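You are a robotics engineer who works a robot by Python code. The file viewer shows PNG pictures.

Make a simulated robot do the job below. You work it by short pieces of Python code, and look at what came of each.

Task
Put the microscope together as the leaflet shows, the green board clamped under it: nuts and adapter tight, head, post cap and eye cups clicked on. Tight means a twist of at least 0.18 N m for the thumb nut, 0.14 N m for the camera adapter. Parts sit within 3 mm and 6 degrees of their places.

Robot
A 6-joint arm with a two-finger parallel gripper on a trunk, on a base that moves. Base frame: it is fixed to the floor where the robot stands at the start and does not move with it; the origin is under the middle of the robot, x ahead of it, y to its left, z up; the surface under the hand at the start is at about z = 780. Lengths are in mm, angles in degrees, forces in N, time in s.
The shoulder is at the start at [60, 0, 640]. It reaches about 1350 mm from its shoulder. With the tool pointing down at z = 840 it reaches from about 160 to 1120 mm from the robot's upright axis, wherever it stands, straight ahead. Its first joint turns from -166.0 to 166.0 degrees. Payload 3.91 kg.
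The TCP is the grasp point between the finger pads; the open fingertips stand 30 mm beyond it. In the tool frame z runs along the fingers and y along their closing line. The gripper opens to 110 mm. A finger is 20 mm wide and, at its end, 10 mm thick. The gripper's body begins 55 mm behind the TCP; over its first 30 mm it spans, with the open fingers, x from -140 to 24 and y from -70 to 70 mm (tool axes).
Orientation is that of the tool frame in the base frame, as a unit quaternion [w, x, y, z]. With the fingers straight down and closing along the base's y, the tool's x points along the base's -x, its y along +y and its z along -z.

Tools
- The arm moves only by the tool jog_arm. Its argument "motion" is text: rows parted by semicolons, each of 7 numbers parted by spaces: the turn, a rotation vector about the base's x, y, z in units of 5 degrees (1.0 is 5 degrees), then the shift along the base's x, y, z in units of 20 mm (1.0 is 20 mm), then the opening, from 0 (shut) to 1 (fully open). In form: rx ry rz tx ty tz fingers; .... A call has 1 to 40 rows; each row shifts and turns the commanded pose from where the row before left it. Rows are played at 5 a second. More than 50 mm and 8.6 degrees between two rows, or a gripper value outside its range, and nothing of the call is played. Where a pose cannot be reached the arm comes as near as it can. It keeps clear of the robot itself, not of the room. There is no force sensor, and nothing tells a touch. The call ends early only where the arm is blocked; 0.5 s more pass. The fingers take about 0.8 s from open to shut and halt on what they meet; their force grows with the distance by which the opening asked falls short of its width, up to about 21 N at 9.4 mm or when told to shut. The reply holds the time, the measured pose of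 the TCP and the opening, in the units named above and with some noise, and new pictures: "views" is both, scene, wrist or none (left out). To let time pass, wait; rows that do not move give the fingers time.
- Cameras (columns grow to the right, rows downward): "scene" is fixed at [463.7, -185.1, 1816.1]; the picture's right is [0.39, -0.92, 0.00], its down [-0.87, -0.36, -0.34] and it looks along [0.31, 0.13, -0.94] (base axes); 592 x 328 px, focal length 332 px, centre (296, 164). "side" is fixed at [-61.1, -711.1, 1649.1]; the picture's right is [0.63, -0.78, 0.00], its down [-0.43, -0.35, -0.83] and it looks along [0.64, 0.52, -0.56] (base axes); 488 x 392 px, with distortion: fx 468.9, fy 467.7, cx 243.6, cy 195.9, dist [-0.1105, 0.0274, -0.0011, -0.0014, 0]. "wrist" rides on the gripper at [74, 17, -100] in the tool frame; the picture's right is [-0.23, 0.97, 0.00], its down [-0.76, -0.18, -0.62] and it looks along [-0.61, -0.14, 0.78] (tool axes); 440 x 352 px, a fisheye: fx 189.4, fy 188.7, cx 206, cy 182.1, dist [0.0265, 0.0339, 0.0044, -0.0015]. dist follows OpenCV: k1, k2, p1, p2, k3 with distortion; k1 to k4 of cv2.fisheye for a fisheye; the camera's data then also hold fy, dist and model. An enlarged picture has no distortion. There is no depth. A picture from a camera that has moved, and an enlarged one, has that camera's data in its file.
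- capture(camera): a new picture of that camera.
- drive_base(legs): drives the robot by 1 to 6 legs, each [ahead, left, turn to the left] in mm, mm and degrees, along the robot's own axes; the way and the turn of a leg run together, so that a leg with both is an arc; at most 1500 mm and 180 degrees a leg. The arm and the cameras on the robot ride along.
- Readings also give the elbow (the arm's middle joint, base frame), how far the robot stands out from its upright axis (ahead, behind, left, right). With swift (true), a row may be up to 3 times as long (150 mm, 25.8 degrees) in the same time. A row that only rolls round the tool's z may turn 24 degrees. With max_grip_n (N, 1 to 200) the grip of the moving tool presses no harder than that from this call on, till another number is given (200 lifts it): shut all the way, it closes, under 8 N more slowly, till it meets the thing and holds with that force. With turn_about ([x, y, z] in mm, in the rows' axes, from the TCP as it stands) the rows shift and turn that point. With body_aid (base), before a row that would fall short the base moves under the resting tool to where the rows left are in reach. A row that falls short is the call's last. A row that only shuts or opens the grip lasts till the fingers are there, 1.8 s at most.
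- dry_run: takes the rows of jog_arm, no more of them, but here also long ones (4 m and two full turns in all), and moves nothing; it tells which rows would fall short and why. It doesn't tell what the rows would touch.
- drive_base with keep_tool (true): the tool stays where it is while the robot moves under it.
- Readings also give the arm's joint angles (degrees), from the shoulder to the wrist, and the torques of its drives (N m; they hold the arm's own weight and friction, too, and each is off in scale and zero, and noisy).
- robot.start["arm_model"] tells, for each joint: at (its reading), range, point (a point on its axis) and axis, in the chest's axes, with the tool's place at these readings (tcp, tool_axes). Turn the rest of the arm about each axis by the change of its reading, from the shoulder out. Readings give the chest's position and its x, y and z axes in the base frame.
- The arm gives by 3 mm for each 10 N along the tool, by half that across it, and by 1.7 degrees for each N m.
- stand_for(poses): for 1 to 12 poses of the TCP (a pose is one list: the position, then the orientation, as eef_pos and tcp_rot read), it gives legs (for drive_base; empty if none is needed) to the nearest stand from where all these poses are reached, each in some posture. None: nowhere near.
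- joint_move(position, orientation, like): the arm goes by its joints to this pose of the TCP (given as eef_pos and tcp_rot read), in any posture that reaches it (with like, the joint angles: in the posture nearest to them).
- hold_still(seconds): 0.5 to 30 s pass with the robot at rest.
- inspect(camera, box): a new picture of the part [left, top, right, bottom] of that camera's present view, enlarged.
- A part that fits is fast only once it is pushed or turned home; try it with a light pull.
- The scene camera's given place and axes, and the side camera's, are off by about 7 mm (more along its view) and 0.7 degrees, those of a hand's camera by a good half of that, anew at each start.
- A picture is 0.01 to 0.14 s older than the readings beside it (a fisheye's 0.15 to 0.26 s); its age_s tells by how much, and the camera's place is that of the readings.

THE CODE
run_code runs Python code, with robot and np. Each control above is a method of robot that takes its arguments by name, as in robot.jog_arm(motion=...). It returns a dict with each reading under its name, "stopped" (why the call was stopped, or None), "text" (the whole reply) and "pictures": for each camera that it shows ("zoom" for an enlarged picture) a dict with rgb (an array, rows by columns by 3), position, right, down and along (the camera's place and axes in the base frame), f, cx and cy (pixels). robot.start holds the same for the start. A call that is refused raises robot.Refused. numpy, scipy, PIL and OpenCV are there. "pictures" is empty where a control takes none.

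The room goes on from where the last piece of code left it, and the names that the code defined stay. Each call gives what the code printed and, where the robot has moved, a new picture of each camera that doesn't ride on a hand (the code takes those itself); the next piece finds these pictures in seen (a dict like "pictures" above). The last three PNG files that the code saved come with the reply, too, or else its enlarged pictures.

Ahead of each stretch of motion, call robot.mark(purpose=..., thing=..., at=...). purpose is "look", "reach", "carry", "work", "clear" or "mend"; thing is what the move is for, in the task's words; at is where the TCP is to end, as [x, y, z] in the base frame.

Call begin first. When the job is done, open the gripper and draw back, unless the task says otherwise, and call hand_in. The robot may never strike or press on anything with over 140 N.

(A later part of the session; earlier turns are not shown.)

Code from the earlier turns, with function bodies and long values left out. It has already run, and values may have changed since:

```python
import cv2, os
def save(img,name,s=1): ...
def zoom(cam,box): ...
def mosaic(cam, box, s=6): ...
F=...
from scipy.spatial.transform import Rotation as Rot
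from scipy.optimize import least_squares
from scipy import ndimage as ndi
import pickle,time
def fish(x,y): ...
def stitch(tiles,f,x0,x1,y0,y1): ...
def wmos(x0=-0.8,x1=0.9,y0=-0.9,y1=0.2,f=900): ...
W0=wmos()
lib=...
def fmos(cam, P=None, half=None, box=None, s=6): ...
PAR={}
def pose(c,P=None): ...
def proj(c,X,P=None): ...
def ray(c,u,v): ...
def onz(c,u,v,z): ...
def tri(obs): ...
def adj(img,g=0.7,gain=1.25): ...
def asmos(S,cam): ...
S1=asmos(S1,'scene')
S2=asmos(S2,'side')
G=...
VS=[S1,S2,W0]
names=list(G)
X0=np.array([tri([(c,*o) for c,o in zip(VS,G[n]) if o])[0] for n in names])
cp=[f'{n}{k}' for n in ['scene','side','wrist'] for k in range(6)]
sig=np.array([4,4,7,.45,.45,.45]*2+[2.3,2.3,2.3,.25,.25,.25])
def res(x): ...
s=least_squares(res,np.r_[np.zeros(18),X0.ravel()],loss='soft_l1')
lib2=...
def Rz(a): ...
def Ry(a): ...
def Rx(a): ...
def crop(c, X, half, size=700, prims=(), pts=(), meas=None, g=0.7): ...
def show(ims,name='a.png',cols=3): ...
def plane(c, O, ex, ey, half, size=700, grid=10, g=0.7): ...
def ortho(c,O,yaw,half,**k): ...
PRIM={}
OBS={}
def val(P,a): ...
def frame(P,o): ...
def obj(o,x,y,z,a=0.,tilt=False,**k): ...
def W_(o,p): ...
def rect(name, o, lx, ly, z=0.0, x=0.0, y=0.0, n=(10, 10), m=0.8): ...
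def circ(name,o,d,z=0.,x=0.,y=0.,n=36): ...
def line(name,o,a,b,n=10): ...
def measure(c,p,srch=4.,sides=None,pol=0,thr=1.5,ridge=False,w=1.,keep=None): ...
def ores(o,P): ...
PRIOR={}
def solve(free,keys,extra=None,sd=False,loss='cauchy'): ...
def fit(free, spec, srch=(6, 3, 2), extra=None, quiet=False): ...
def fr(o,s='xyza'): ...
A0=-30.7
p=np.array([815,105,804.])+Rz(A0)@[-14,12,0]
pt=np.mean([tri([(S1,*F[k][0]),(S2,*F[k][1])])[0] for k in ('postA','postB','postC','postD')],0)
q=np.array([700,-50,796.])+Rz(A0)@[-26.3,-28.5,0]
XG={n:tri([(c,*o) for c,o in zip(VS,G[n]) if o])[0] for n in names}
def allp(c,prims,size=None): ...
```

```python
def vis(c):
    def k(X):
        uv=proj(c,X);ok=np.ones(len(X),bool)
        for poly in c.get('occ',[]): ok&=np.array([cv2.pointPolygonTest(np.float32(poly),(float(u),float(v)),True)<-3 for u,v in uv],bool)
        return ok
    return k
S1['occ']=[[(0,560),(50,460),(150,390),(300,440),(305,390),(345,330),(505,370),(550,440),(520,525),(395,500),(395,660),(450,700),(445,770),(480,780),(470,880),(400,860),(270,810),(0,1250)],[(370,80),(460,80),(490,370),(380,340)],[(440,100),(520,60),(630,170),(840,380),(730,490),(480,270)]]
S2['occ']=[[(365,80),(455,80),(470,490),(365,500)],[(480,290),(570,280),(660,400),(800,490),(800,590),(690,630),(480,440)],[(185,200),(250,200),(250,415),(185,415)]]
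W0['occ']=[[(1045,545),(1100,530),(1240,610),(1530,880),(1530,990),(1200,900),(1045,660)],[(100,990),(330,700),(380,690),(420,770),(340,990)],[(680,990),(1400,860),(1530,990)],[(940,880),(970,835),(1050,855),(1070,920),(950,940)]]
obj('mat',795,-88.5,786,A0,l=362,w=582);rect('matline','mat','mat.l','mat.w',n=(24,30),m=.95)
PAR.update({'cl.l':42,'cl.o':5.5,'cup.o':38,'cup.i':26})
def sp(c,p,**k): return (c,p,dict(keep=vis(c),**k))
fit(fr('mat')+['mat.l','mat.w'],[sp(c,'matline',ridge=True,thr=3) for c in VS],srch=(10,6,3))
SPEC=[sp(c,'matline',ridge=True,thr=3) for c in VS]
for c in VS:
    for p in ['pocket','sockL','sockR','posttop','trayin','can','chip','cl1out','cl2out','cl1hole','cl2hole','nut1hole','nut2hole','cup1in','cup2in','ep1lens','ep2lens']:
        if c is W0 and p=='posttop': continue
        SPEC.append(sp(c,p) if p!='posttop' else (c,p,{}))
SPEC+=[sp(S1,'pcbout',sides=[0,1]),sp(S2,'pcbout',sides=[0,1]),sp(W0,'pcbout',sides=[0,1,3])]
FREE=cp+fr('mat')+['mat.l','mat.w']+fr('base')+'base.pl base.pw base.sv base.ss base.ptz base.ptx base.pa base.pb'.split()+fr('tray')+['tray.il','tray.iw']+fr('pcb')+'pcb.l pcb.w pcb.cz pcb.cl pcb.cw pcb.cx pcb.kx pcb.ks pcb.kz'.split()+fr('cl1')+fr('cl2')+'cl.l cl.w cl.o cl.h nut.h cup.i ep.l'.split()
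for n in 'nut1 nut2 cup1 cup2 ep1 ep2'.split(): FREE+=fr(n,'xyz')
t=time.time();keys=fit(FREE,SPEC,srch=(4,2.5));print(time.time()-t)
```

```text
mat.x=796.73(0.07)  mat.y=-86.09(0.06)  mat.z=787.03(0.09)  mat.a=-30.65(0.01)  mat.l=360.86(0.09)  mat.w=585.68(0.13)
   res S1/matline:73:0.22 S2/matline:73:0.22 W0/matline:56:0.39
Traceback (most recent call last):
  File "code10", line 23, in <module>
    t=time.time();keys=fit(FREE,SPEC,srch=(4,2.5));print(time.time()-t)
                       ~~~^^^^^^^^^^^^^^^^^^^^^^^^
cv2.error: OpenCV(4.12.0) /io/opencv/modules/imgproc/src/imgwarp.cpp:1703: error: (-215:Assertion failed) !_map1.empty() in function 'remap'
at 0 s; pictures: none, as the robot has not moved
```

```python
lib2=lib2.replace("    uv=proj(c,X[idx]);t=proj","    if not len(idx): OBS.pop((c['name'],p),None);return (c['name'],p)\n    uv=proj(c,X[idx]);t=proj").replace("PRIM={};OBS={}\n","").replace("PRIOR={}\n","")
exec(lib2)
t=time.time();keys=fit(FREE,SPEC,srch=(4,2.5));print(time.time()-t)
show([crop(c,W_('tray',[0,0,0]),65,620,['trayin','pcbout','can','chip'],meas=1) for c in VS]+[crop(c,W_('cl1',[30,0,0]),65,620,['cl1out','cl2out','cl1hole','cl2hole','cup1in','cup2in'],meas=1) for c in VS])
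```

```text
scene0=-1.72(1.90)  scene1=3.20(2.06)  scene2=2.09(3.64)  scene3=-0.16(0.06)  scene4=0.33(0.07)  scene5=-0.06(0.15)  side0=2.41(2.70)  side1=-0.16(2.04)  side2=-1.53(5.40)  side3=0.01(0.04)  side4=0.22(0.14)  side5=0.23(0.10)  wrist0=0.61(1.93)  wrist1=0.75(1.85)  wrist2=0.06(1.98)  wrist3=-0.05(0.05)  wrist4=0.34(0.11)  wrist5=0.26(0.13)  mat.x=798.45(2.55)  mat.y=-83.42(2.17)  mat.z=787.60(3.27)  mat.a=-30.66(0.16)  mat.l=361.29(2.03)  mat.w=586.31(3.29)  base.x=808.83(2.73)  base.y=123.61(2.51)  base.z=807.41(3.20)  base.a=-30.68(0.17)  base.pl=100.35(0.59)  base.pw=56.49(0.38)  base.sv=85.96(0.49)  base.ss=12.33(0.12)  base.ptz=219.49(1.25)  base.ptx=117.05(0.69)  base.pa=23.65(0.21)  base.pb=36.17(0.28)  tray.x=700.80(2.25)  tray.y=-0.98(2.10)  tray.z=802.55(3.21)  tray.a=-44.43(0.21)  tray.il=81.41(0.47)  tray.iw=45.59(0.29)  pcb.x=652.26(8.68)  pcb.y=-50.53(5.36)  pcb.z=795.41(3.24)  pcb.a=-30.34(0.22)  pcb.l=110.78(19.63)  pcb.w=45.62(0.33)  pcb.cz=2.29(0.25)  pcb.cl=25.88(0.21)  pcb.cw=17.83(0.20)  pcb.cx=27.17(9.83)  pcb.kx=-4.78(9.84)  pcb.ks=14.37(0.15)  pcb.kz=1.38(0.26)  cl1.x=626.38(2.01)  cl1.y=-109.61(1.94)  cl1.z=801.20(3.21)  cl1.a=-120.62(0.32)  cl2.x=591.71(1.94)  cl2.y=-168.09(1.94)  cl2.z=801.42(3.20)  cl2.a=-120.55(0.30)  cl.l=42.07(0.26)  cl.w=16.10(0.11)  cl.o=5.99(0.09)  cl.h=6.57(0.09)  nut.h=6.32(0.10)  cup.i=26.18(0.16)  ep.l=17.90(0.13)  nut1.x=756.54(2.39)  nut1.y=-80.03(2.10)  nut1.z=803.60(3.20)  nut2.x=796.06(2.56)  nut2.y=-384.02(2.66)  nut2.z=803.59(3.20)  cup1.x=694.05(2.17)  cup1.y=-152.14(2.03)  cup1.z=805.67(3.19)  cup2.x=662.51(2.08)  cup2.y=-205.36(2.05)  cup2.z=805.62(3.18)  ep1.x=766.95(2.40)  ep1.y=-195.48(2.16)  ep1.z=839.87(3.04)  ep2.x=735.45(2.29)  ep2.y=-248.68(2.21)  ep2.z=839.74(3.04)
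   res S1/matline:73:0.03 S2/matline:74:0.09 W0/matline:56:0.07 S1/pocket:5:0.05 S1/sockL:20:0.11 S1/posttop:28:0.19 S1/trayin:14:0.05 S1/can:11:0.13 S1/cl1out:24:0.10 S1/cl2out:24:0.12 S1/cl1hole:12:0.29 S1/cl2hole:12:0.27 S1/nut1hole:16:0.06 S1/nut2hole:16:0.18 S1/cup1in:36:0.07 S1/cup2in:36:0.08 S1/ep1lens:20:0.11 S1/ep2lens:20:0.06 S2/pocket:39:0.06 S2/sockL:20:0.08 S2/sockR:20:0.09 S2/posttop:28:0.30 S2/trayin:40:0.12 S2/can:22:0.17 S2/chip:20:0.32 S2/cl1out:24:0.20 S2/cl2out:24:0.09 S2/cl1hole:12:0.21 S2/cl2hole:12:0.14 S2/nut1hole:16:0.02 S2/nut2hole:16:0.08 S2/cup1in:34:0.09 S2/cup2in:35:0.11 S2/ep1lens:20:0.08 S2/ep2lens:20:0.06 W0/pocket:17:0.10 W0/sockR:20:0.18 W0/trayin:40:0.10 W0/can:22:0.32 W0/chip:20:0.25 W0/cl1out:24:0.07 W0/cl2out:24:0.13 W0/cl1hole:12:0.20 W0/cl2hole:12:0.11 W0/nut1hole:16:0.32 W0/cup1in:36:0.18 W0/cup2in:36:0.14 W0/ep1lens:20:0.14 S1/pcbout:14:0.65 S2/pcbout:20:0.19 W0/pcbout:30:0.65
83.10575127601624
at 0 s; pictures: a.png
```

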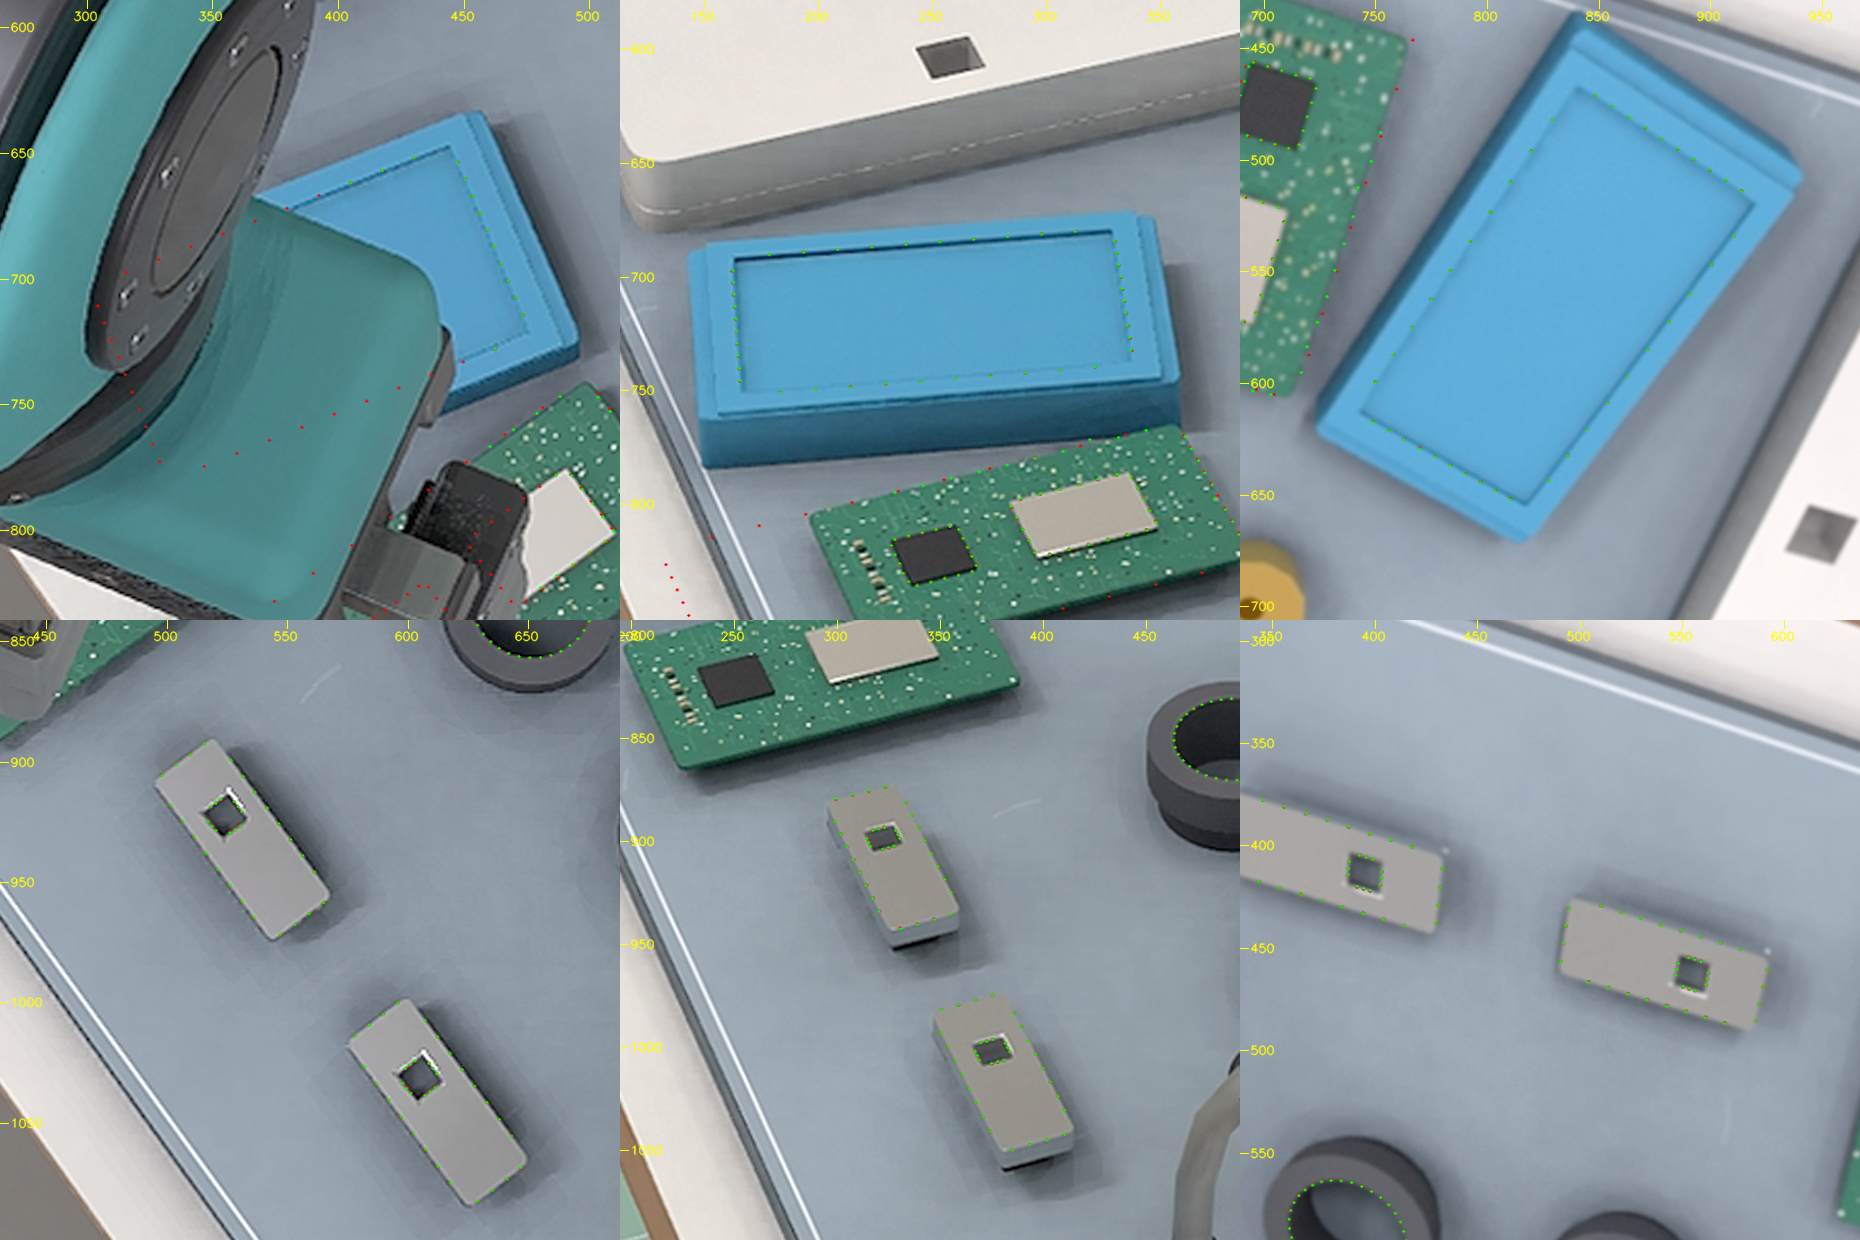

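```python
lib3=r'''
class Trk(dict):
    def __getitem__(s,k): s.used.add(k);return dict.__getitem__(s,k)
def solve(free,keys,extra=None,it=8):
    obs=[OBS[k] for k in keys if k in OBS];x=np.array([PAR[k] for k in free],float);pr=np.array([PRIOR.get(k,(PAR[k],30.)) for k in free]);ix={k:i for i,k in enumerate(free)}
    fs=[(lambda P,o=o:ores(o,P)*o['w']/0.7,True) for o in obs]
    for e in (extra if isinstance(extra,list) else [extra] if extra else []): fs.append((lambda P,e=e:np.ravel(e(P)),False))
    deps=[]
    for f,_ in fs:
        T=Trk(PAR);T.used=set();f(T);deps.append([k for k in T.used if k in ix])
    P=dict(PAR);Js=None
    for n in range(it):
        H=np.diag(1/pr[:,1]**2);g=(x-pr[:,0])/pr[:,1]**2;new=n in(0,2,5) or Js is None
        if new: Js=[]
        for m,((f,rob),dp) in enumerate(zip(fs,deps)):
            r=f(P)
            if new:
                J=np.zeros((len(r),len(dp)))
                for j,k in enumerate(dp):
                    v=P[k];P[k]=v+1e-3;J[:,j]=(f(P)-r)/1e-3;P[k]=v
                Js.append(J)
            if not dp: continue
            J=Js[m];w=1/(1+(r/(3. if n==0 else 1.))**2) if rob else np.ones(len(r));I=[ix[k] for k in dp]
            H[np.ix_(I,I)]+=J.T@(J*w[:,None]);g[I]+=J.T@(w*r)
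        x=x-np.linalg.solve(H,g);P.update(zip(free,map(float,x)))
    PAR.update(zip(free,map(float,x)))
    return dict(zip(free,np.sqrt(np.diag(np.linalg.inv(H)))))
def qR(q): return Rot.from_quat([q[1],q[2],q[3],q[0]]).as_matrix()
def Rq(R): q=Rot.from_matrix(R).as_quat();return [float(q[3]),float(q[0]),float(q[1]),float(q[2])]
RD=np.diag([-1.,1,-1])
def down(psi): return Rz(psi)@RD
'''
exec(lib3)
pc=W_('pcb',[PAR['pcb.l']/2-40,0,0]);sh=PAR['pcb.l']/2-40
PAR.update({'pcb.x':pc[0],'pcb.y':pc[1],'pcb.l':80.,'pcb.w':44.,'pcb.cx':12.,'pcb.kx':-20.})
for k in ('pcb.l','pcb.w','pcb.cx','pcb.kx'): FREE.remove(k)
SPEC=[e for e in SPEC if e[1]!='pcbout']
t=time.time();keys=fit(FREE,SPEC,srch=(3,2.5),quiet=True);print(time.time()-t,[round(PAR[k],2) for k in fr('pcb')])
p0=np.array(robot.start['eef_pos']);R0=qR(robot.start['tcp_rot'])
G2=fmos('side',p0+[20,0,90],(190,150));G2['name']='G2';save(adj(G2['rgb']),'a.png')
tp=[p0+R0@[x,y,z] for x in(-10,10) for y in(-55,55,-65,65) for z in (30,0)]+[p0]
show([crop(G2,p0+[0,0,0],90,900,pts=tp),crop(W0,p0+R0@[0,0,10],85,900,pts=tp)],'b.png')
```

```text
1.1214895248413086 [665.81, -57.91, 794.53, -30.49]
at 0 s; pictures: a.png, b.png
```

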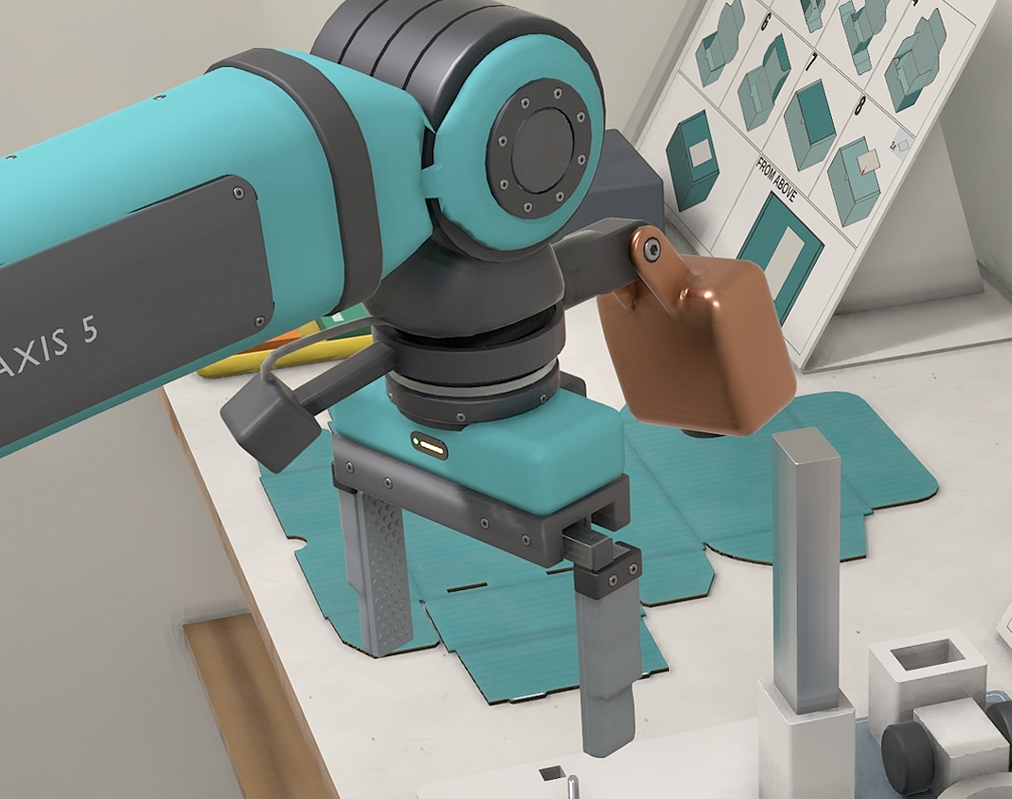

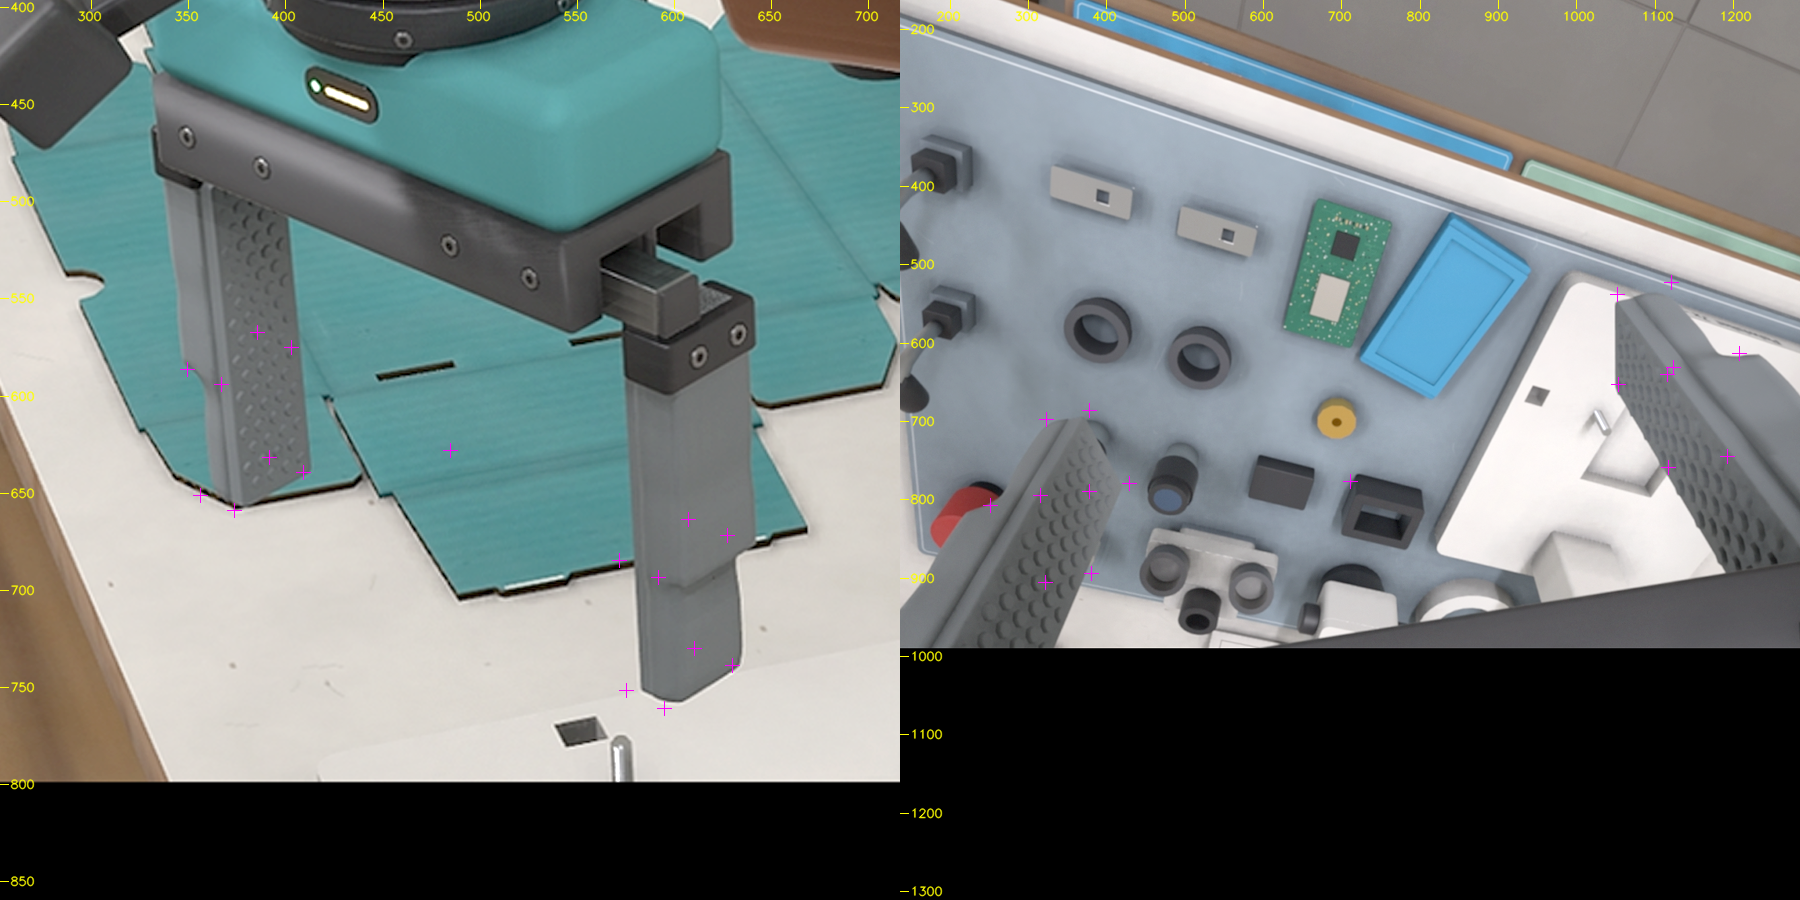

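```python
lib4=r'''
def ori(psi,t=(0,0,0)): return Rot.from_rotvec(np.radians(t)).as_matrix()@down(psi)
def plan(wps,win=0.6):
    # wps: dicts with p, psi, t, g, v, w, T (missing: as before)
    S=[np.r_[CMD['p'],CMD['psi'],CMD['t'],CMD['g']]];T=[0.]
    for w in wps:
        a=S[-1];b=np.r_[w.get('p',a[:3]),w.get('psi',a[3]),w.get('t',a[4:7]),w.get('g',a[7])].astype(float);d=b-a
        T.append(T[-1]+max(np.linalg.norm(d[:3])/w.get('v',190),np.linalg.norm(d[3:7])/w.get('w',41),w.get('T',0.2)));S.append(b)
    S=np.array(S);n=int(np.ceil((T[-1]+win)/0.2-1e-6));T=np.array(T)*(n*0.2-win)/T[-1]
    out=[]
    for k in range(1,n+1):
        ts=k*0.2-np.linspace(0,win,25);out.append([np.interp(ts,T,S[:,j]).mean() for j in range(8)])
    return np.array(out)
def torows(Q):
    a=np.r_[CMD['p'],CMD['psi'],CMD['t'],CMD['g']];rows=[]
    for b in Q:
        rv=Rot.from_matrix(ori(b[3],b[4:7])@ori(a[3],a[4:7]).T).as_rotvec(degrees=True)
        rows.append(' '.join(f'{x:.5f}' for x in np.r_[rv/5,(b[:3]-a[:3])/20,np.clip(b[7]/110,0,1)]));a=b
    return rows
def play(Q,quiet=False,**k):
    global LAST
    for i in range(0,len(Q),40):
        q=Q[i:i+40];r=robot.jog_arm(motion='; '.join(torows(q)),**k);b=q[-1]
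        CMD.update(p=b[:3].copy(),psi=float(b[3]),t=b[4:7].copy(),g=float(b[7]));LAST=r;LOG.append((dict(CMD),{a:b for a,b in r.items() if a!='pictures'}))
        if r['stopped']: print('STOPPED',r['text']);raise RuntimeError('stopped')
    if not quiet: status()
    return r
def go(*wps,win=0.6,quiet=False,**k): return play(plan(wps,win),quiet,**k)
def dry(*wps):
    Q=plan(wps);Q=Q[np.unique(np.linspace(0,len(Q)-1,min(len(Q),40)).astype(int))];print(robot.dry_run(motion='; '.join(torows(Q)))['text'])
def err(r=None):
    r=r or LAST;return np.array(r['eef_pos'])-CMD['p'],Rot.from_matrix(qR(r['tcp_rot'])@ori(CMD['psi'],CMD['t']).T).as_rotvec(degrees=True)
def status():
    r=LAST;e,a=err();print(f"t={r['time_s']} pos={r['eef_pos']} psi={CMD['psi']:.1f} err={e} rot={a} gap={r['finger_gap']} tq={r['joint torques']} j={r['joint angles']}")
def grip(g,n=1,**k):
    b=np.r_[CMD['p'],CMD['psi'],CMD['t'],g];return play(np.array([b]*n),**k)
def tool(r=None):
    r=r or LAST;return np.array(r['eef_pos'],float),qR(r['tcp_rot'])
VIEWS={}
def wview(name,**k):
    c=wmos(**k);c['name']=c['id']=name;c['tool']=tool();c['gap']=LAST['finger_gap'];c['cmd']=dict(CMD);VIEWS[name]=c
    for j in range(6): PAR[f'{name}_{j}']=0.;PRIOR[f'{name}_{j}']=(0.,0.25 if j<3 else 0.06)
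    return c
def fview(name,cam,P,half):
    c=fmos(cam,P,half);c['name']=name;VIEWS[name]=c;return c
def vp(c): return [f"{c['id']}_{j}" for j in range(6)]
def mark(purpose,thing,at): robot.mark(purpose=purpose,thing=thing,at=[round(float(a),1) for a in at])
def UV(u,v,z): return W_('base',[u,v,z])
def toB(X): O,R=frame(PAR,'base');return (np.asarray(X)-O)@R
UP=np.array([0,0,1.])
'''
exec(lib4)
CMD=dict(p=p0.copy(),psi=0.,t=np.zeros(3),g=110.);LOG=[];LAST=robot.start
W0['tool']=tool();W0['gap']=110.
for j in range(6): PAR[f'W0_{j}']=0.;PRIOR[f'W0_{j}']=(0.,0.25 if j<3 else 0.06)
tgt=W_('tray',[0,0,62]);psi=PAR['tray.a']+90
mark('reach','blue tray',W_('tray',[0,0,23]))
go(dict(p=tgt,psi=psi))
W1=wview('W1',x0=-1.0,x1=1.0,y0=-1.0,y1=0.25)
save(allp(W1,PRIM),'a.png');print(LAST['text'])
```

```text
t=3.5 pos=[701.1, -1.0, 864.9] psi=45.6 err=[ 0.01 -0.25  1.37] rot=[ 0.04 -0.11  0.24] gap=110.0 tq=[-0.79, -31.71, -1.17, -17.46, 0.37, 0.03, -0.09] j=[0.1, 6.2, 0.0, 104.6, 0.1, 68.9, -45.9]
time_s: 3.5
eef_pos: [701.1, -1.0, 864.9]
tcp_rot: [0.001, -0.389, 0.921, 0.0]
finger_gap: 110.0
joint angles: [0.1, 6.2, 0.0, 104.6, 0.1, 68.9, -45.9]
joint torques: [-0.79, -31.71, -1.17, -17.46, 0.37, 0.03, -0.09]
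elbow: [170.4, -1.0, 1224.0]
joints allow a turn about the tool's z of: [210.0, -120.0]
robot x, y, heading: [1.9, 0.7, 0.0]
stands out: [836.0, 305.0, 305.0, 305.0]
chest position: [61.9, -0.2, 638.9]
chest axes: [[1.0, 0.0, -0.0035], [0.0, 1.0, 0.0], [0.0035, 0.0, 1.0]]
at 4 s; pictures: scene, side, a.png
```

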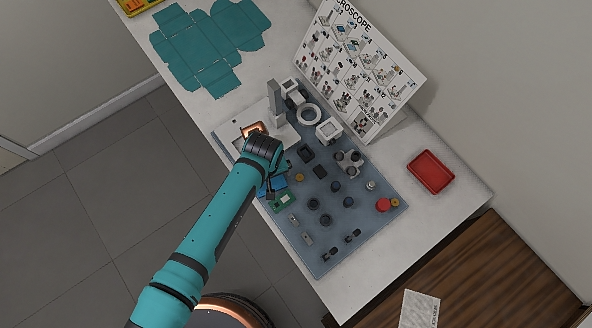

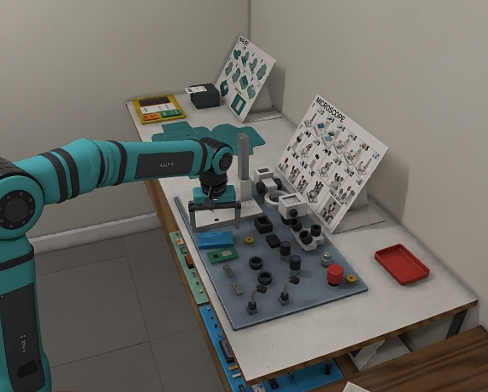

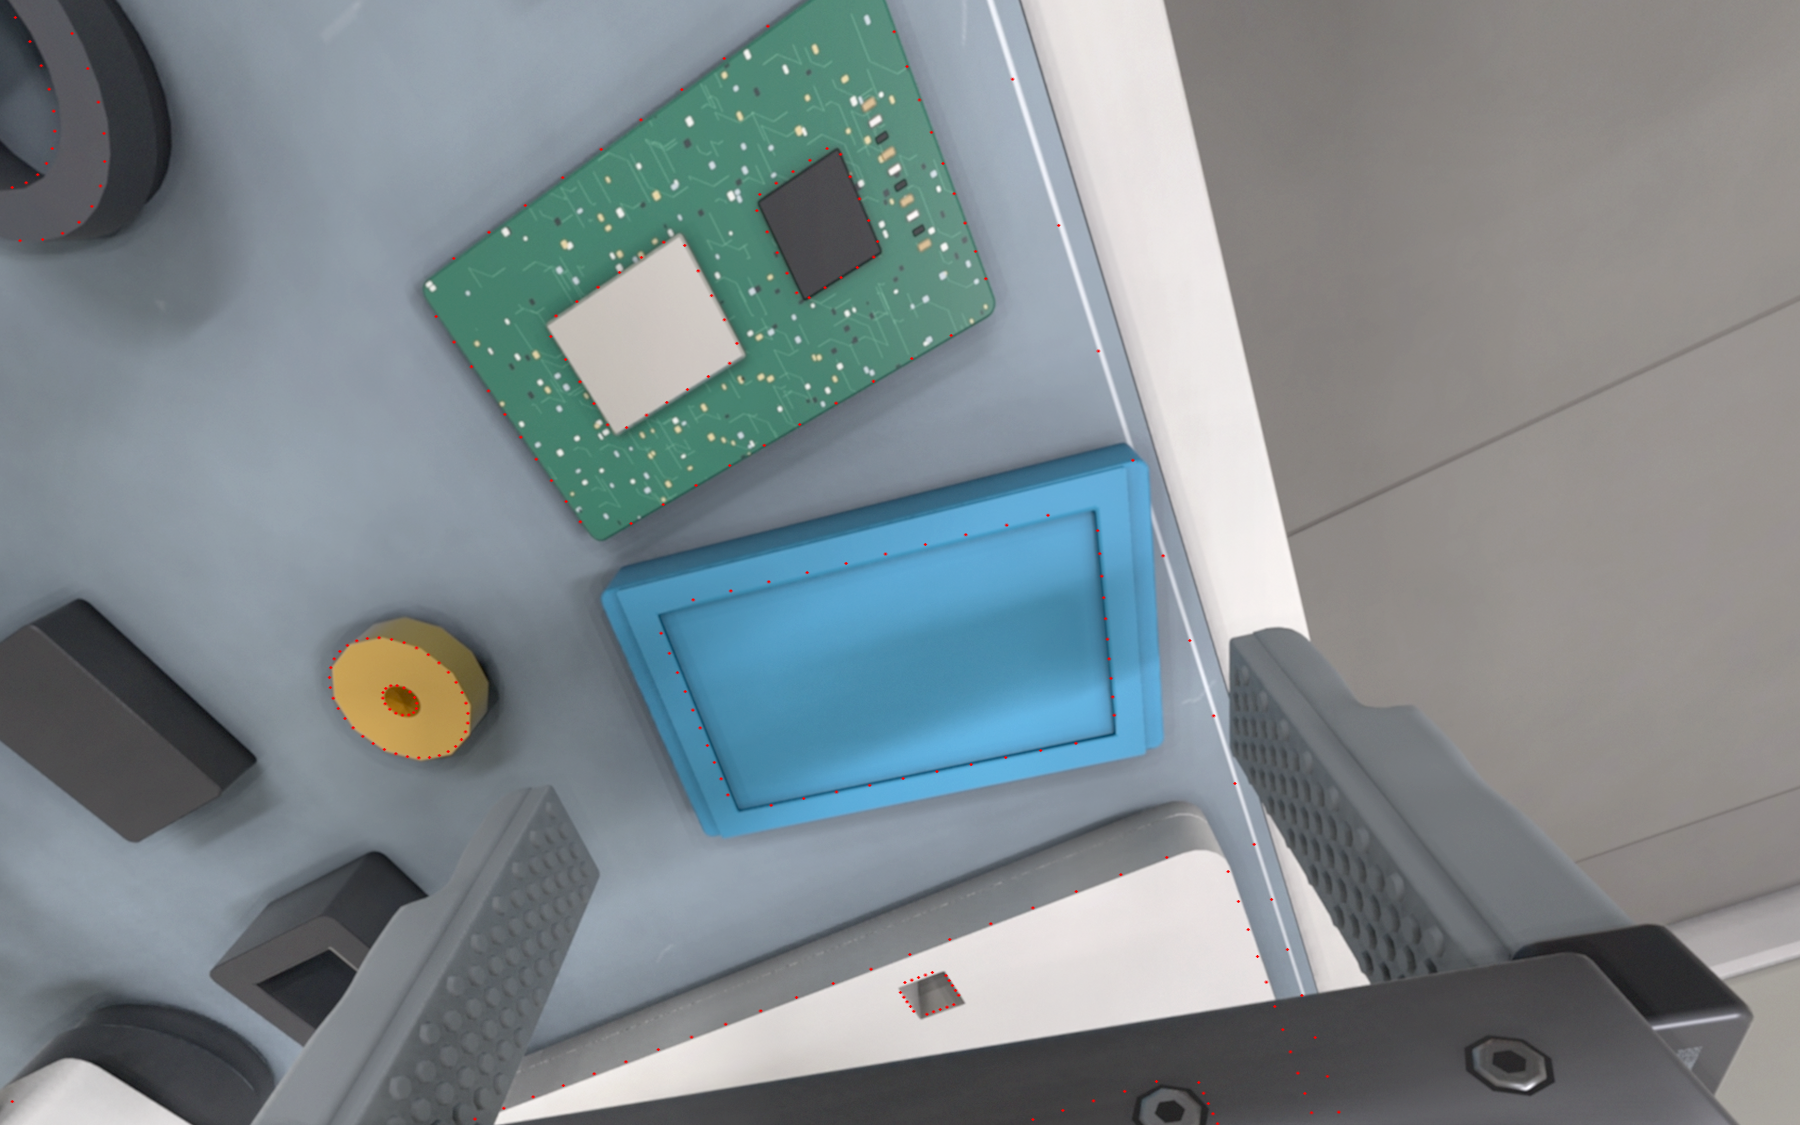

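```python
lib5=r'''
def hitbox(C,X,O,R,lo,hi):
    c=(C-O)@R;d=(X-O)@R-c;d=np.where(np.abs(d)<1e-9,1e-9,d);t1=(np.array(lo)-c)/d;t2=(np.array(hi)-c)/d
    a=np.minimum(t1,t2).max(1);b=np.maximum(t1,t2).min(1);return (a<b)&(a<0.995)&(b>0)
def vis(c,boxes=()):
    def k(X):
        uv=proj(c,X);ok=np.ones(len(X),bool);C,_=pose(c)
        for poly in c.get('occ',[]): ok&=np.array([cv2.pointPolygonTest(np.float32(poly),(float(u),float(v)),True)<-3 for u,v in uv],bool)
        if 'tool' in c:
            O,R=c['tool'];g=c['gap']/2
            B=[([-11.5,g-.5,0],[11.5,g+11,31]),([-11.5,-g-11,0],[11.5,-g+.5,31]),([-12,g-.5,-56],[12,g+17,5]),([-12,-g-17,-56],[12,-g+.5,5]),([-25,-72,-110],[25,72,-54])]
            if c['cam']!='wrist': B+=[([-145,-42,-150],[-75,42,-58]),([-50,-50,-270],[50,50,-100]),([40,-5,-135],[104,38,-88]),([-90,-15,-175],[0,15,-120])]
            for lo,hi in B: ok&=~hitbox(C,X,O,R,lo,hi)
            if c['cam']!='wrist':
                w=O-205*R[:,2];e=np.array(c['elbow']);d=(e-w)/np.linalg.norm(e-w);y=np.cross(d,[0,0,1]);y/=np.linalg.norm(y)
                ok&=~hitbox(C,X,w,np.stack([d,y,np.cross(d,y)],1),[-55,-62,-55],[600,62,65])
        for o,lo,hi in list(boxes)+c.get('boxes',[]):
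            O,R=frame(PAR,o);ok&=~hitbox(C,X,O,R,lo,hi)
        return ok
    return k
POST=[('base',[104,-19,0],[130,19,217]),('base',[97,-26,0],[137,26,80])]
def sp(c,p,boxes=(),**k): return (c,p,dict(keep=vis(c,boxes),**k))
def fview(name,cam,P,half):
    c=fmos(cam,P,half);c['name']=name;c['tool']=tool();c['gap']=LAST['finger_gap'];c['elbow']=LAST['elbow'];VIEWS[name]=c;return c
def toolframe(c):
    # true tool frame for the readings of wrist view c
    def f(P):
        O,R=c['tool'];n=c['id'];e=np.array([P[f'{n}_{k}'] for k in range(6)]);D=cv2.Rodrigues(np.radians(e[3:]))[0]
        return c['position']+e[:3]+D@(O-c['position']),D@R
    return f
'''
exec(lib5)
for c in (W0,W1):
    O,R=c['tool'];print((c['position']-O)@R,Rot.from_matrix(R.T@c['_R']).as_rotvec(degrees=True))
O,R=W1['tool']
tp=[O+R@[x,y,z] for x in(-10,10) for y in(-55,55) for z in (30,15,0)]
A1=fview('A1','side',O+[0,0,40],(130,130));B1=fview('B1','scene',[740,20,800],(150,150))
show([crop(W1,O+R@[0,y,15],25,700,pts=tp) for y in (-55,55)]+[crop(A1,O+R@[0,y,15],25,700,pts=tp) for y in (-55,55)],'a.png',2)
show([adj(A1['rgb']),adj(B1['rgb'])],'b.png')
```

```text
[  73.07   17.25 -100.67] [-27.16 -34.63  98.85]
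[ 73.48  16.57 -99.95] [-27.37 -34.59  98.86]
at 4 s; pictures: a.png, b.png
```

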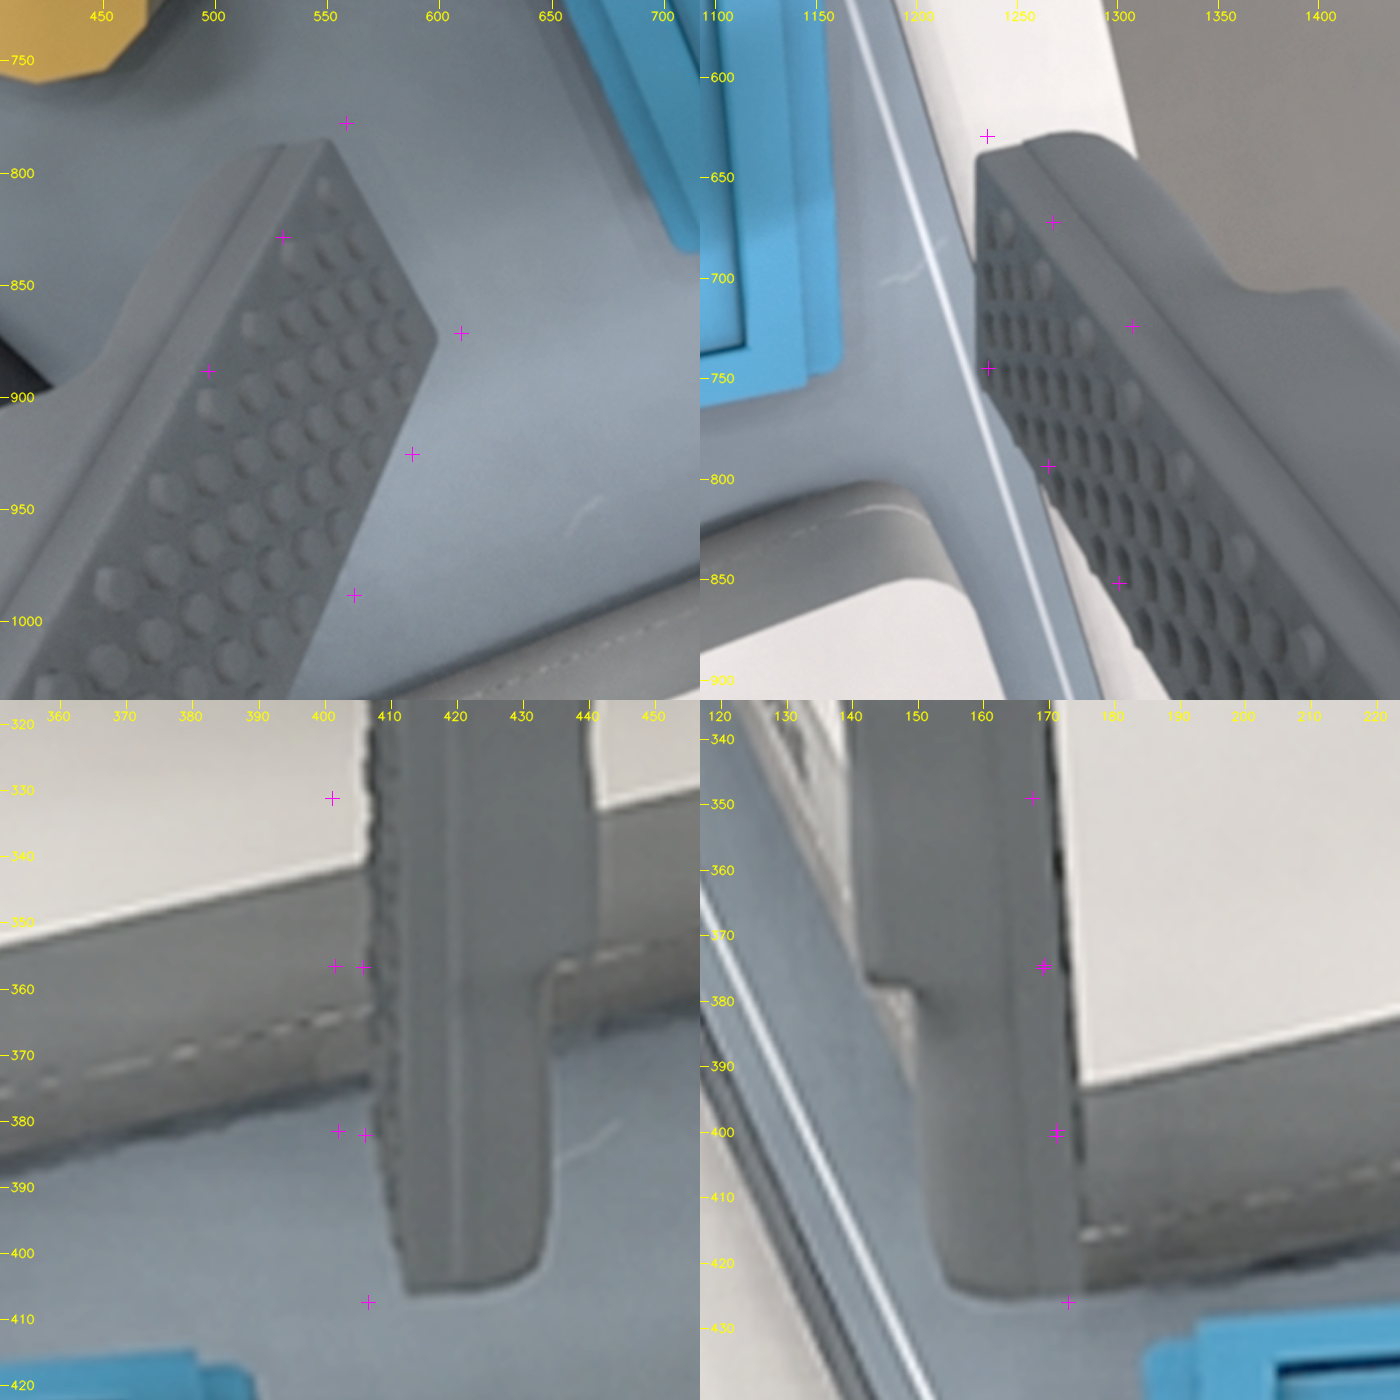

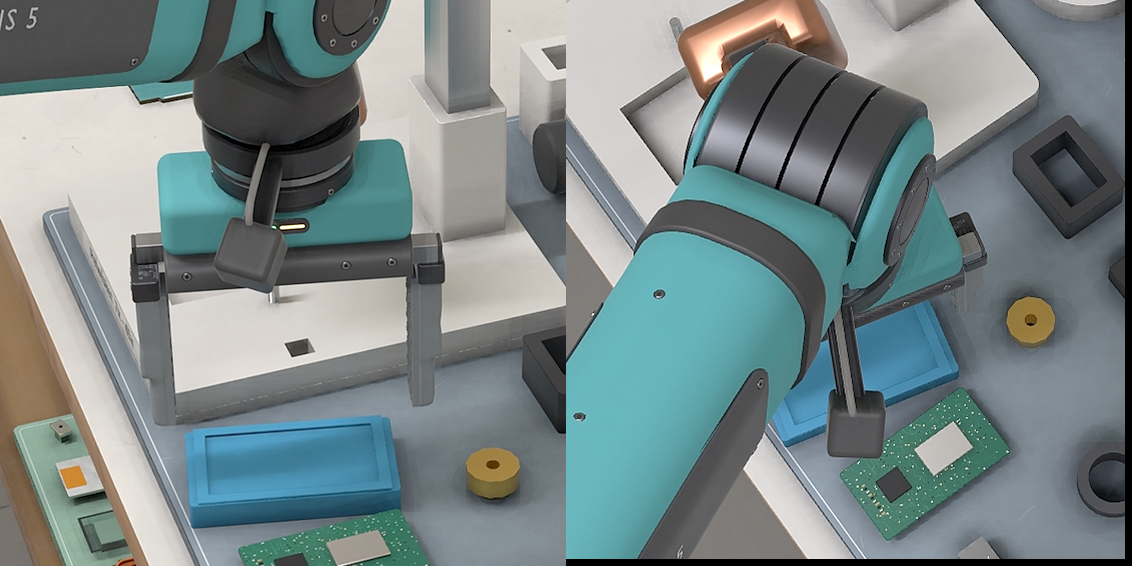

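```python
lib6=r'''
def relT(c):
    O,R=c['tool'];pose(c);return (c['position']-O)@R,R.T@c['_R']
def meanT():
    L=[relT(c) for c in VIEWS.values() if c['cam']=='wrist'];return np.mean([l[0] for l in L],0),Rot.from_matrix([l[1] for l in L]).mean().as_matrix()
def toolframe(c):
    def f(P):
        n=c['id'];e=np.array([P[f'{n}_{k}'] for k in range(6)]);D=cv2.Rodrigues(np.radians(e[3:]))[0];R=D@c['_R']@RCT.T
        return c['position']+e[:3]-R@TCT,R
    return f
def fingers(c):
    n=c['name'];g=c['gap']/2;T=toolframe(c);out=[]
    for s,k in((1,'P'),(-1,'M')):
        y=lambda P,s=s:s*(g+P['f.d'])
        line(f'{n}f{k}tip',T,[-6,y,30],[6,y,30],8)
        line(f'{n}f{k}back',T,[lambda P:-P['f.w1']/2,y,27],[lambda P:-P['f.w0']/2,y,-10],14)
        line(f'{n}f{k}front',T,[lambda P:P['f.w1']/2,y,27],[lambda P:P['f.w0']/2,y,-10],14)
        out+=[f'{n}f{k}tip',f'{n}f{k}back',f'{n}f{k}front']
    return out
'''
exec(lib6)
VIEWS.update(W0=W0,S1=S1,S2=S2,G2=G2);TCT,RCT=meanT()
PAR.update({'f.d':0.,'f.w0':20.,'f.w1':19.5});PRIOR['f.d']=(0,0.5)
f0=fingers(W0);f1=fingers(W1)
rect('trayrim','tray','tray.rl','tray.rw');PAR.update({'tray.rl':91.,'tray.rw':55.})
rect('traybody','tray','tray.l','tray.w',z='tray.bz',n=(10,8),m=.7);PAR['tray.bz']=-1.6
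SP1=[sp(W1,'matline',ridge=True,thr=3)]+[sp(W1,p) for p in ['sockR','trayin','can','chip','nut1hole','cup1in']]
fit(vp(W1),SP1,srch=(10,6,3))
FS=[(W1,p,{}) for p in f1]+[(W0,p,{}) for p in f0 if 'front' in p or 'tip' in p]
for k in range(6): PAR[f'W1_{k}']=0.
FREE+=vp(W0)+vp(W1)+['f.d','f.w0','f.w1']
k1=[('W1',e[1]) for e in SP1]
solve(FREE,keys+k1)
kf=[measure(e[0],e[1],srch=12) for e in FS]
sd=solve(FREE,keys+k1+kf)
SPEC+=SP1
keys=fit(FREE,SPEC+FS,srch=(4,2.5))
show([crop(W1,O+R@[0,y,15],25,700,f1,meas=1) for y in (-55,55)]+[crop(A1,O+R@[0,y,15],25,700,f1) for y in (-55,55)],'a.png',2)
```

```text
W1_0=0.23(0.12)  W1_1=-0.25(0.10)  W1_2=0.08(0.07)  W1_3=-0.11(0.03)  W1_4=0.06(0.04)  W1_5=0.01(0.02)
   res W1/matline:10:0.21 W1/sockR:20:0.56 W1/trayin:40:1.23 W1/can:22:0.38 W1/chip:20:0.99 W1/nut1hole:16:0.58 W1/cup1in:9:0.34
scene0=-2.25(0.94)  scene1=2.88(0.99)  scene2=2.87(1.28)  scene3=-0.20(0.05)  scene4=0.27(0.05)  scene5=-0.19(0.07)  side0=3.65(1.38)  side1=1.44(0.90)  side2=-1.34(1.56)  side3=0.02(0.03)  side4=0.11(0.06)  side5=0.15(0.05)  wrist0=1.80(0.18)  wrist1=0.08(0.18)  wrist2=1.00(0.82)  wrist3=0.13(0.05)  wrist4=0.39(0.06)  wrist5=0.14(0.03)  mat.x=798.04(0.54)  mat.y=-82.03(0.35)  mat.z=785.49(0.81)  mat.a=-30.52(0.07)  mat.l=361.65(0.44)  mat.w=586.96(0.71)  base.x=808.08(0.53)  base.y=125.40(0.37)  base.z=805.22(0.81)  base.a=-30.53(0.08)  base.pl=100.44(0.19)  base.pw=56.48(0.23)  base.sv=85.90(0.14)  base.ss=12.37(0.07)  base.ptz=219.66(0.31)  base.ptx=117.28(0.25)  base.pa=23.64(0.15)  base.pb=36.21(0.20)  tray.x=700.43(0.46)  tray.y=0.50(0.26)  tray.z=799.93(0.79)  tray.a=-44.23(0.10)  tray.il=81.31(0.12)  tray.iw=45.37(0.09)  pcb.x=665.09(0.46)  pcb.y=-56.88(0.25)  pcb.z=793.71(17.33)  pcb.a=-30.52(0.09)  pcb.cz=1.40(17.32)  pcb.cl=25.98(0.07)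  pcb.cw=17.50(0.06)  pcb.ks=14.06(0.05)  pcb.kz=0.57(17.32)  cl1.x=625.98(0.47)  cl1.y=-108.59(0.28)  cl1.z=798.94(0.79)  cl1.a=-120.48(0.28)  cl2.x=591.36(0.50)  cl2.y=-167.27(0.31)  cl2.z=799.23(0.79)  cl2.a=-120.41(0.26)  cl.l=42.15(0.11)  cl.w=16.12(0.07)  cl.o=6.00(0.08)  cl.h=6.58(0.08)  nut.h=6.45(0.06)  cup.i=26.22(0.06)  ep.l=17.92(0.08)  nut1.x=756.25(0.50)  nut1.y=-78.66(0.29)  nut1.z=801.43(0.79)  nut2.x=796.45(0.72)  nut2.y=-382.95(0.53)  nut2.z=801.43(0.84)  cup1.x=693.80(0.50)  cup1.y=-151.02(0.30)  cup1.z=803.43(0.78)  cup2.x=662.34(0.53)  cup2.y=-204.41(0.33)  cup2.z=803.43(0.80)  ep1.x=766.92(0.55)  ep1.y=-194.23(0.36)  ep1.z=837.68(0.79)  ep2.x=735.51(0.58)  ep2.y=-247.58(0.39)  ep2.z=837.56(0.81)  W0_0=-0.21(0.22)  W0_1=-0.09(0.23)  W0_2=0.04(0.23)  W0_3=-0.01(0.04)  W0_4=-0.05(0.04)  W0_5=-0.01(0.04)  W1_0=0.22(0.22)  W1_1=0.10(0.23)  W1_2=-0.03(0.23)  W1_3=-0.03(0.05)  W1_4=0.04(0.05)  W1_5=-0.02(0.04)  f.d=-0.01(0.30)  f.w0=19.16(0.13)  f.w1=19.20(0.14)
   res S1/matline:73:0.06 S2/matline:74:0.08 W0/matline:55:0.12 S1/pocket:6:0.13 S1/sockL:20:0.07 S1/posttop:28:0.16 S1/trayin:14:0.09 S1/can:11:0.28 S1/cl1out:24:0.18 S1/cl2out:24:0.15 S1/cl1hole:12:0.30 S1/cl2hole:12:0.29 S1/nut1hole:16:0.08 S1/nut2hole:16:0.09 S1/cup1in:36:0.06 S1/cup2in:36:0.08 S1/ep1lens:20:0.09 S1/ep2lens:20:0.06 S2/pocket:39:0.06 S2/sockL:20:0.15 S2/sockR:20:0.25 S2/posttop:28:0.31 S2/trayin:40:0.17 S2/can:22:0.30 S2/chip:20:0.44 S2/cl1out:24:0.19 S2/cl2out:24:0.10 S2/cl1hole:12:0.22 S2/cl2hole:12:0.14 S2/nut1hole:16:0.18 S2/nut2hole:16:0.06 S2/cup1in:34:0.08 S2/cup2in:35:0.10 S2/ep1lens:20:0.08 S2/ep2lens:20:0.05 W0/pocket:17:0.12 W0/sockR:20:0.20 W0/trayin:40:0.33 W0/can:22:0.35 W0/chip:20:0.23 W0/cl1out:24:0.05 W0/cl2out:24:0.13 W0/cl1hole:12:0.22 W0/cl2hole:12:0.10 W0/nut1hole:16:0.48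 W0/cup1in:36:0.17 W0/cup2in:36:0.13 W0/ep1lens:20:0.11 W1/matline:10:0.03 W1/sockR:20:0.23 W1/trayin:40:0.20 W1/can:21:0.13 W1/chip:20:0.13 W1/nut1hole:16:0.20 W1/cup1in:9:0.25 W1/W1fPtip:8:0.15 W1/W1fPback:14:0.11 W1/W1fPfront:14:0.39 W1/W1fMtip:8:0.09 W1/W1fMback:14:0.11 W1/W1fMfront:14:0.43 W0/W0fPtip:8:0.10 W0/W0fPfront:14:2.13 W0/W0fMtip:6:0.24 W0/W0fMfront:14:0.88
at 4 s; pictures: a.png
```

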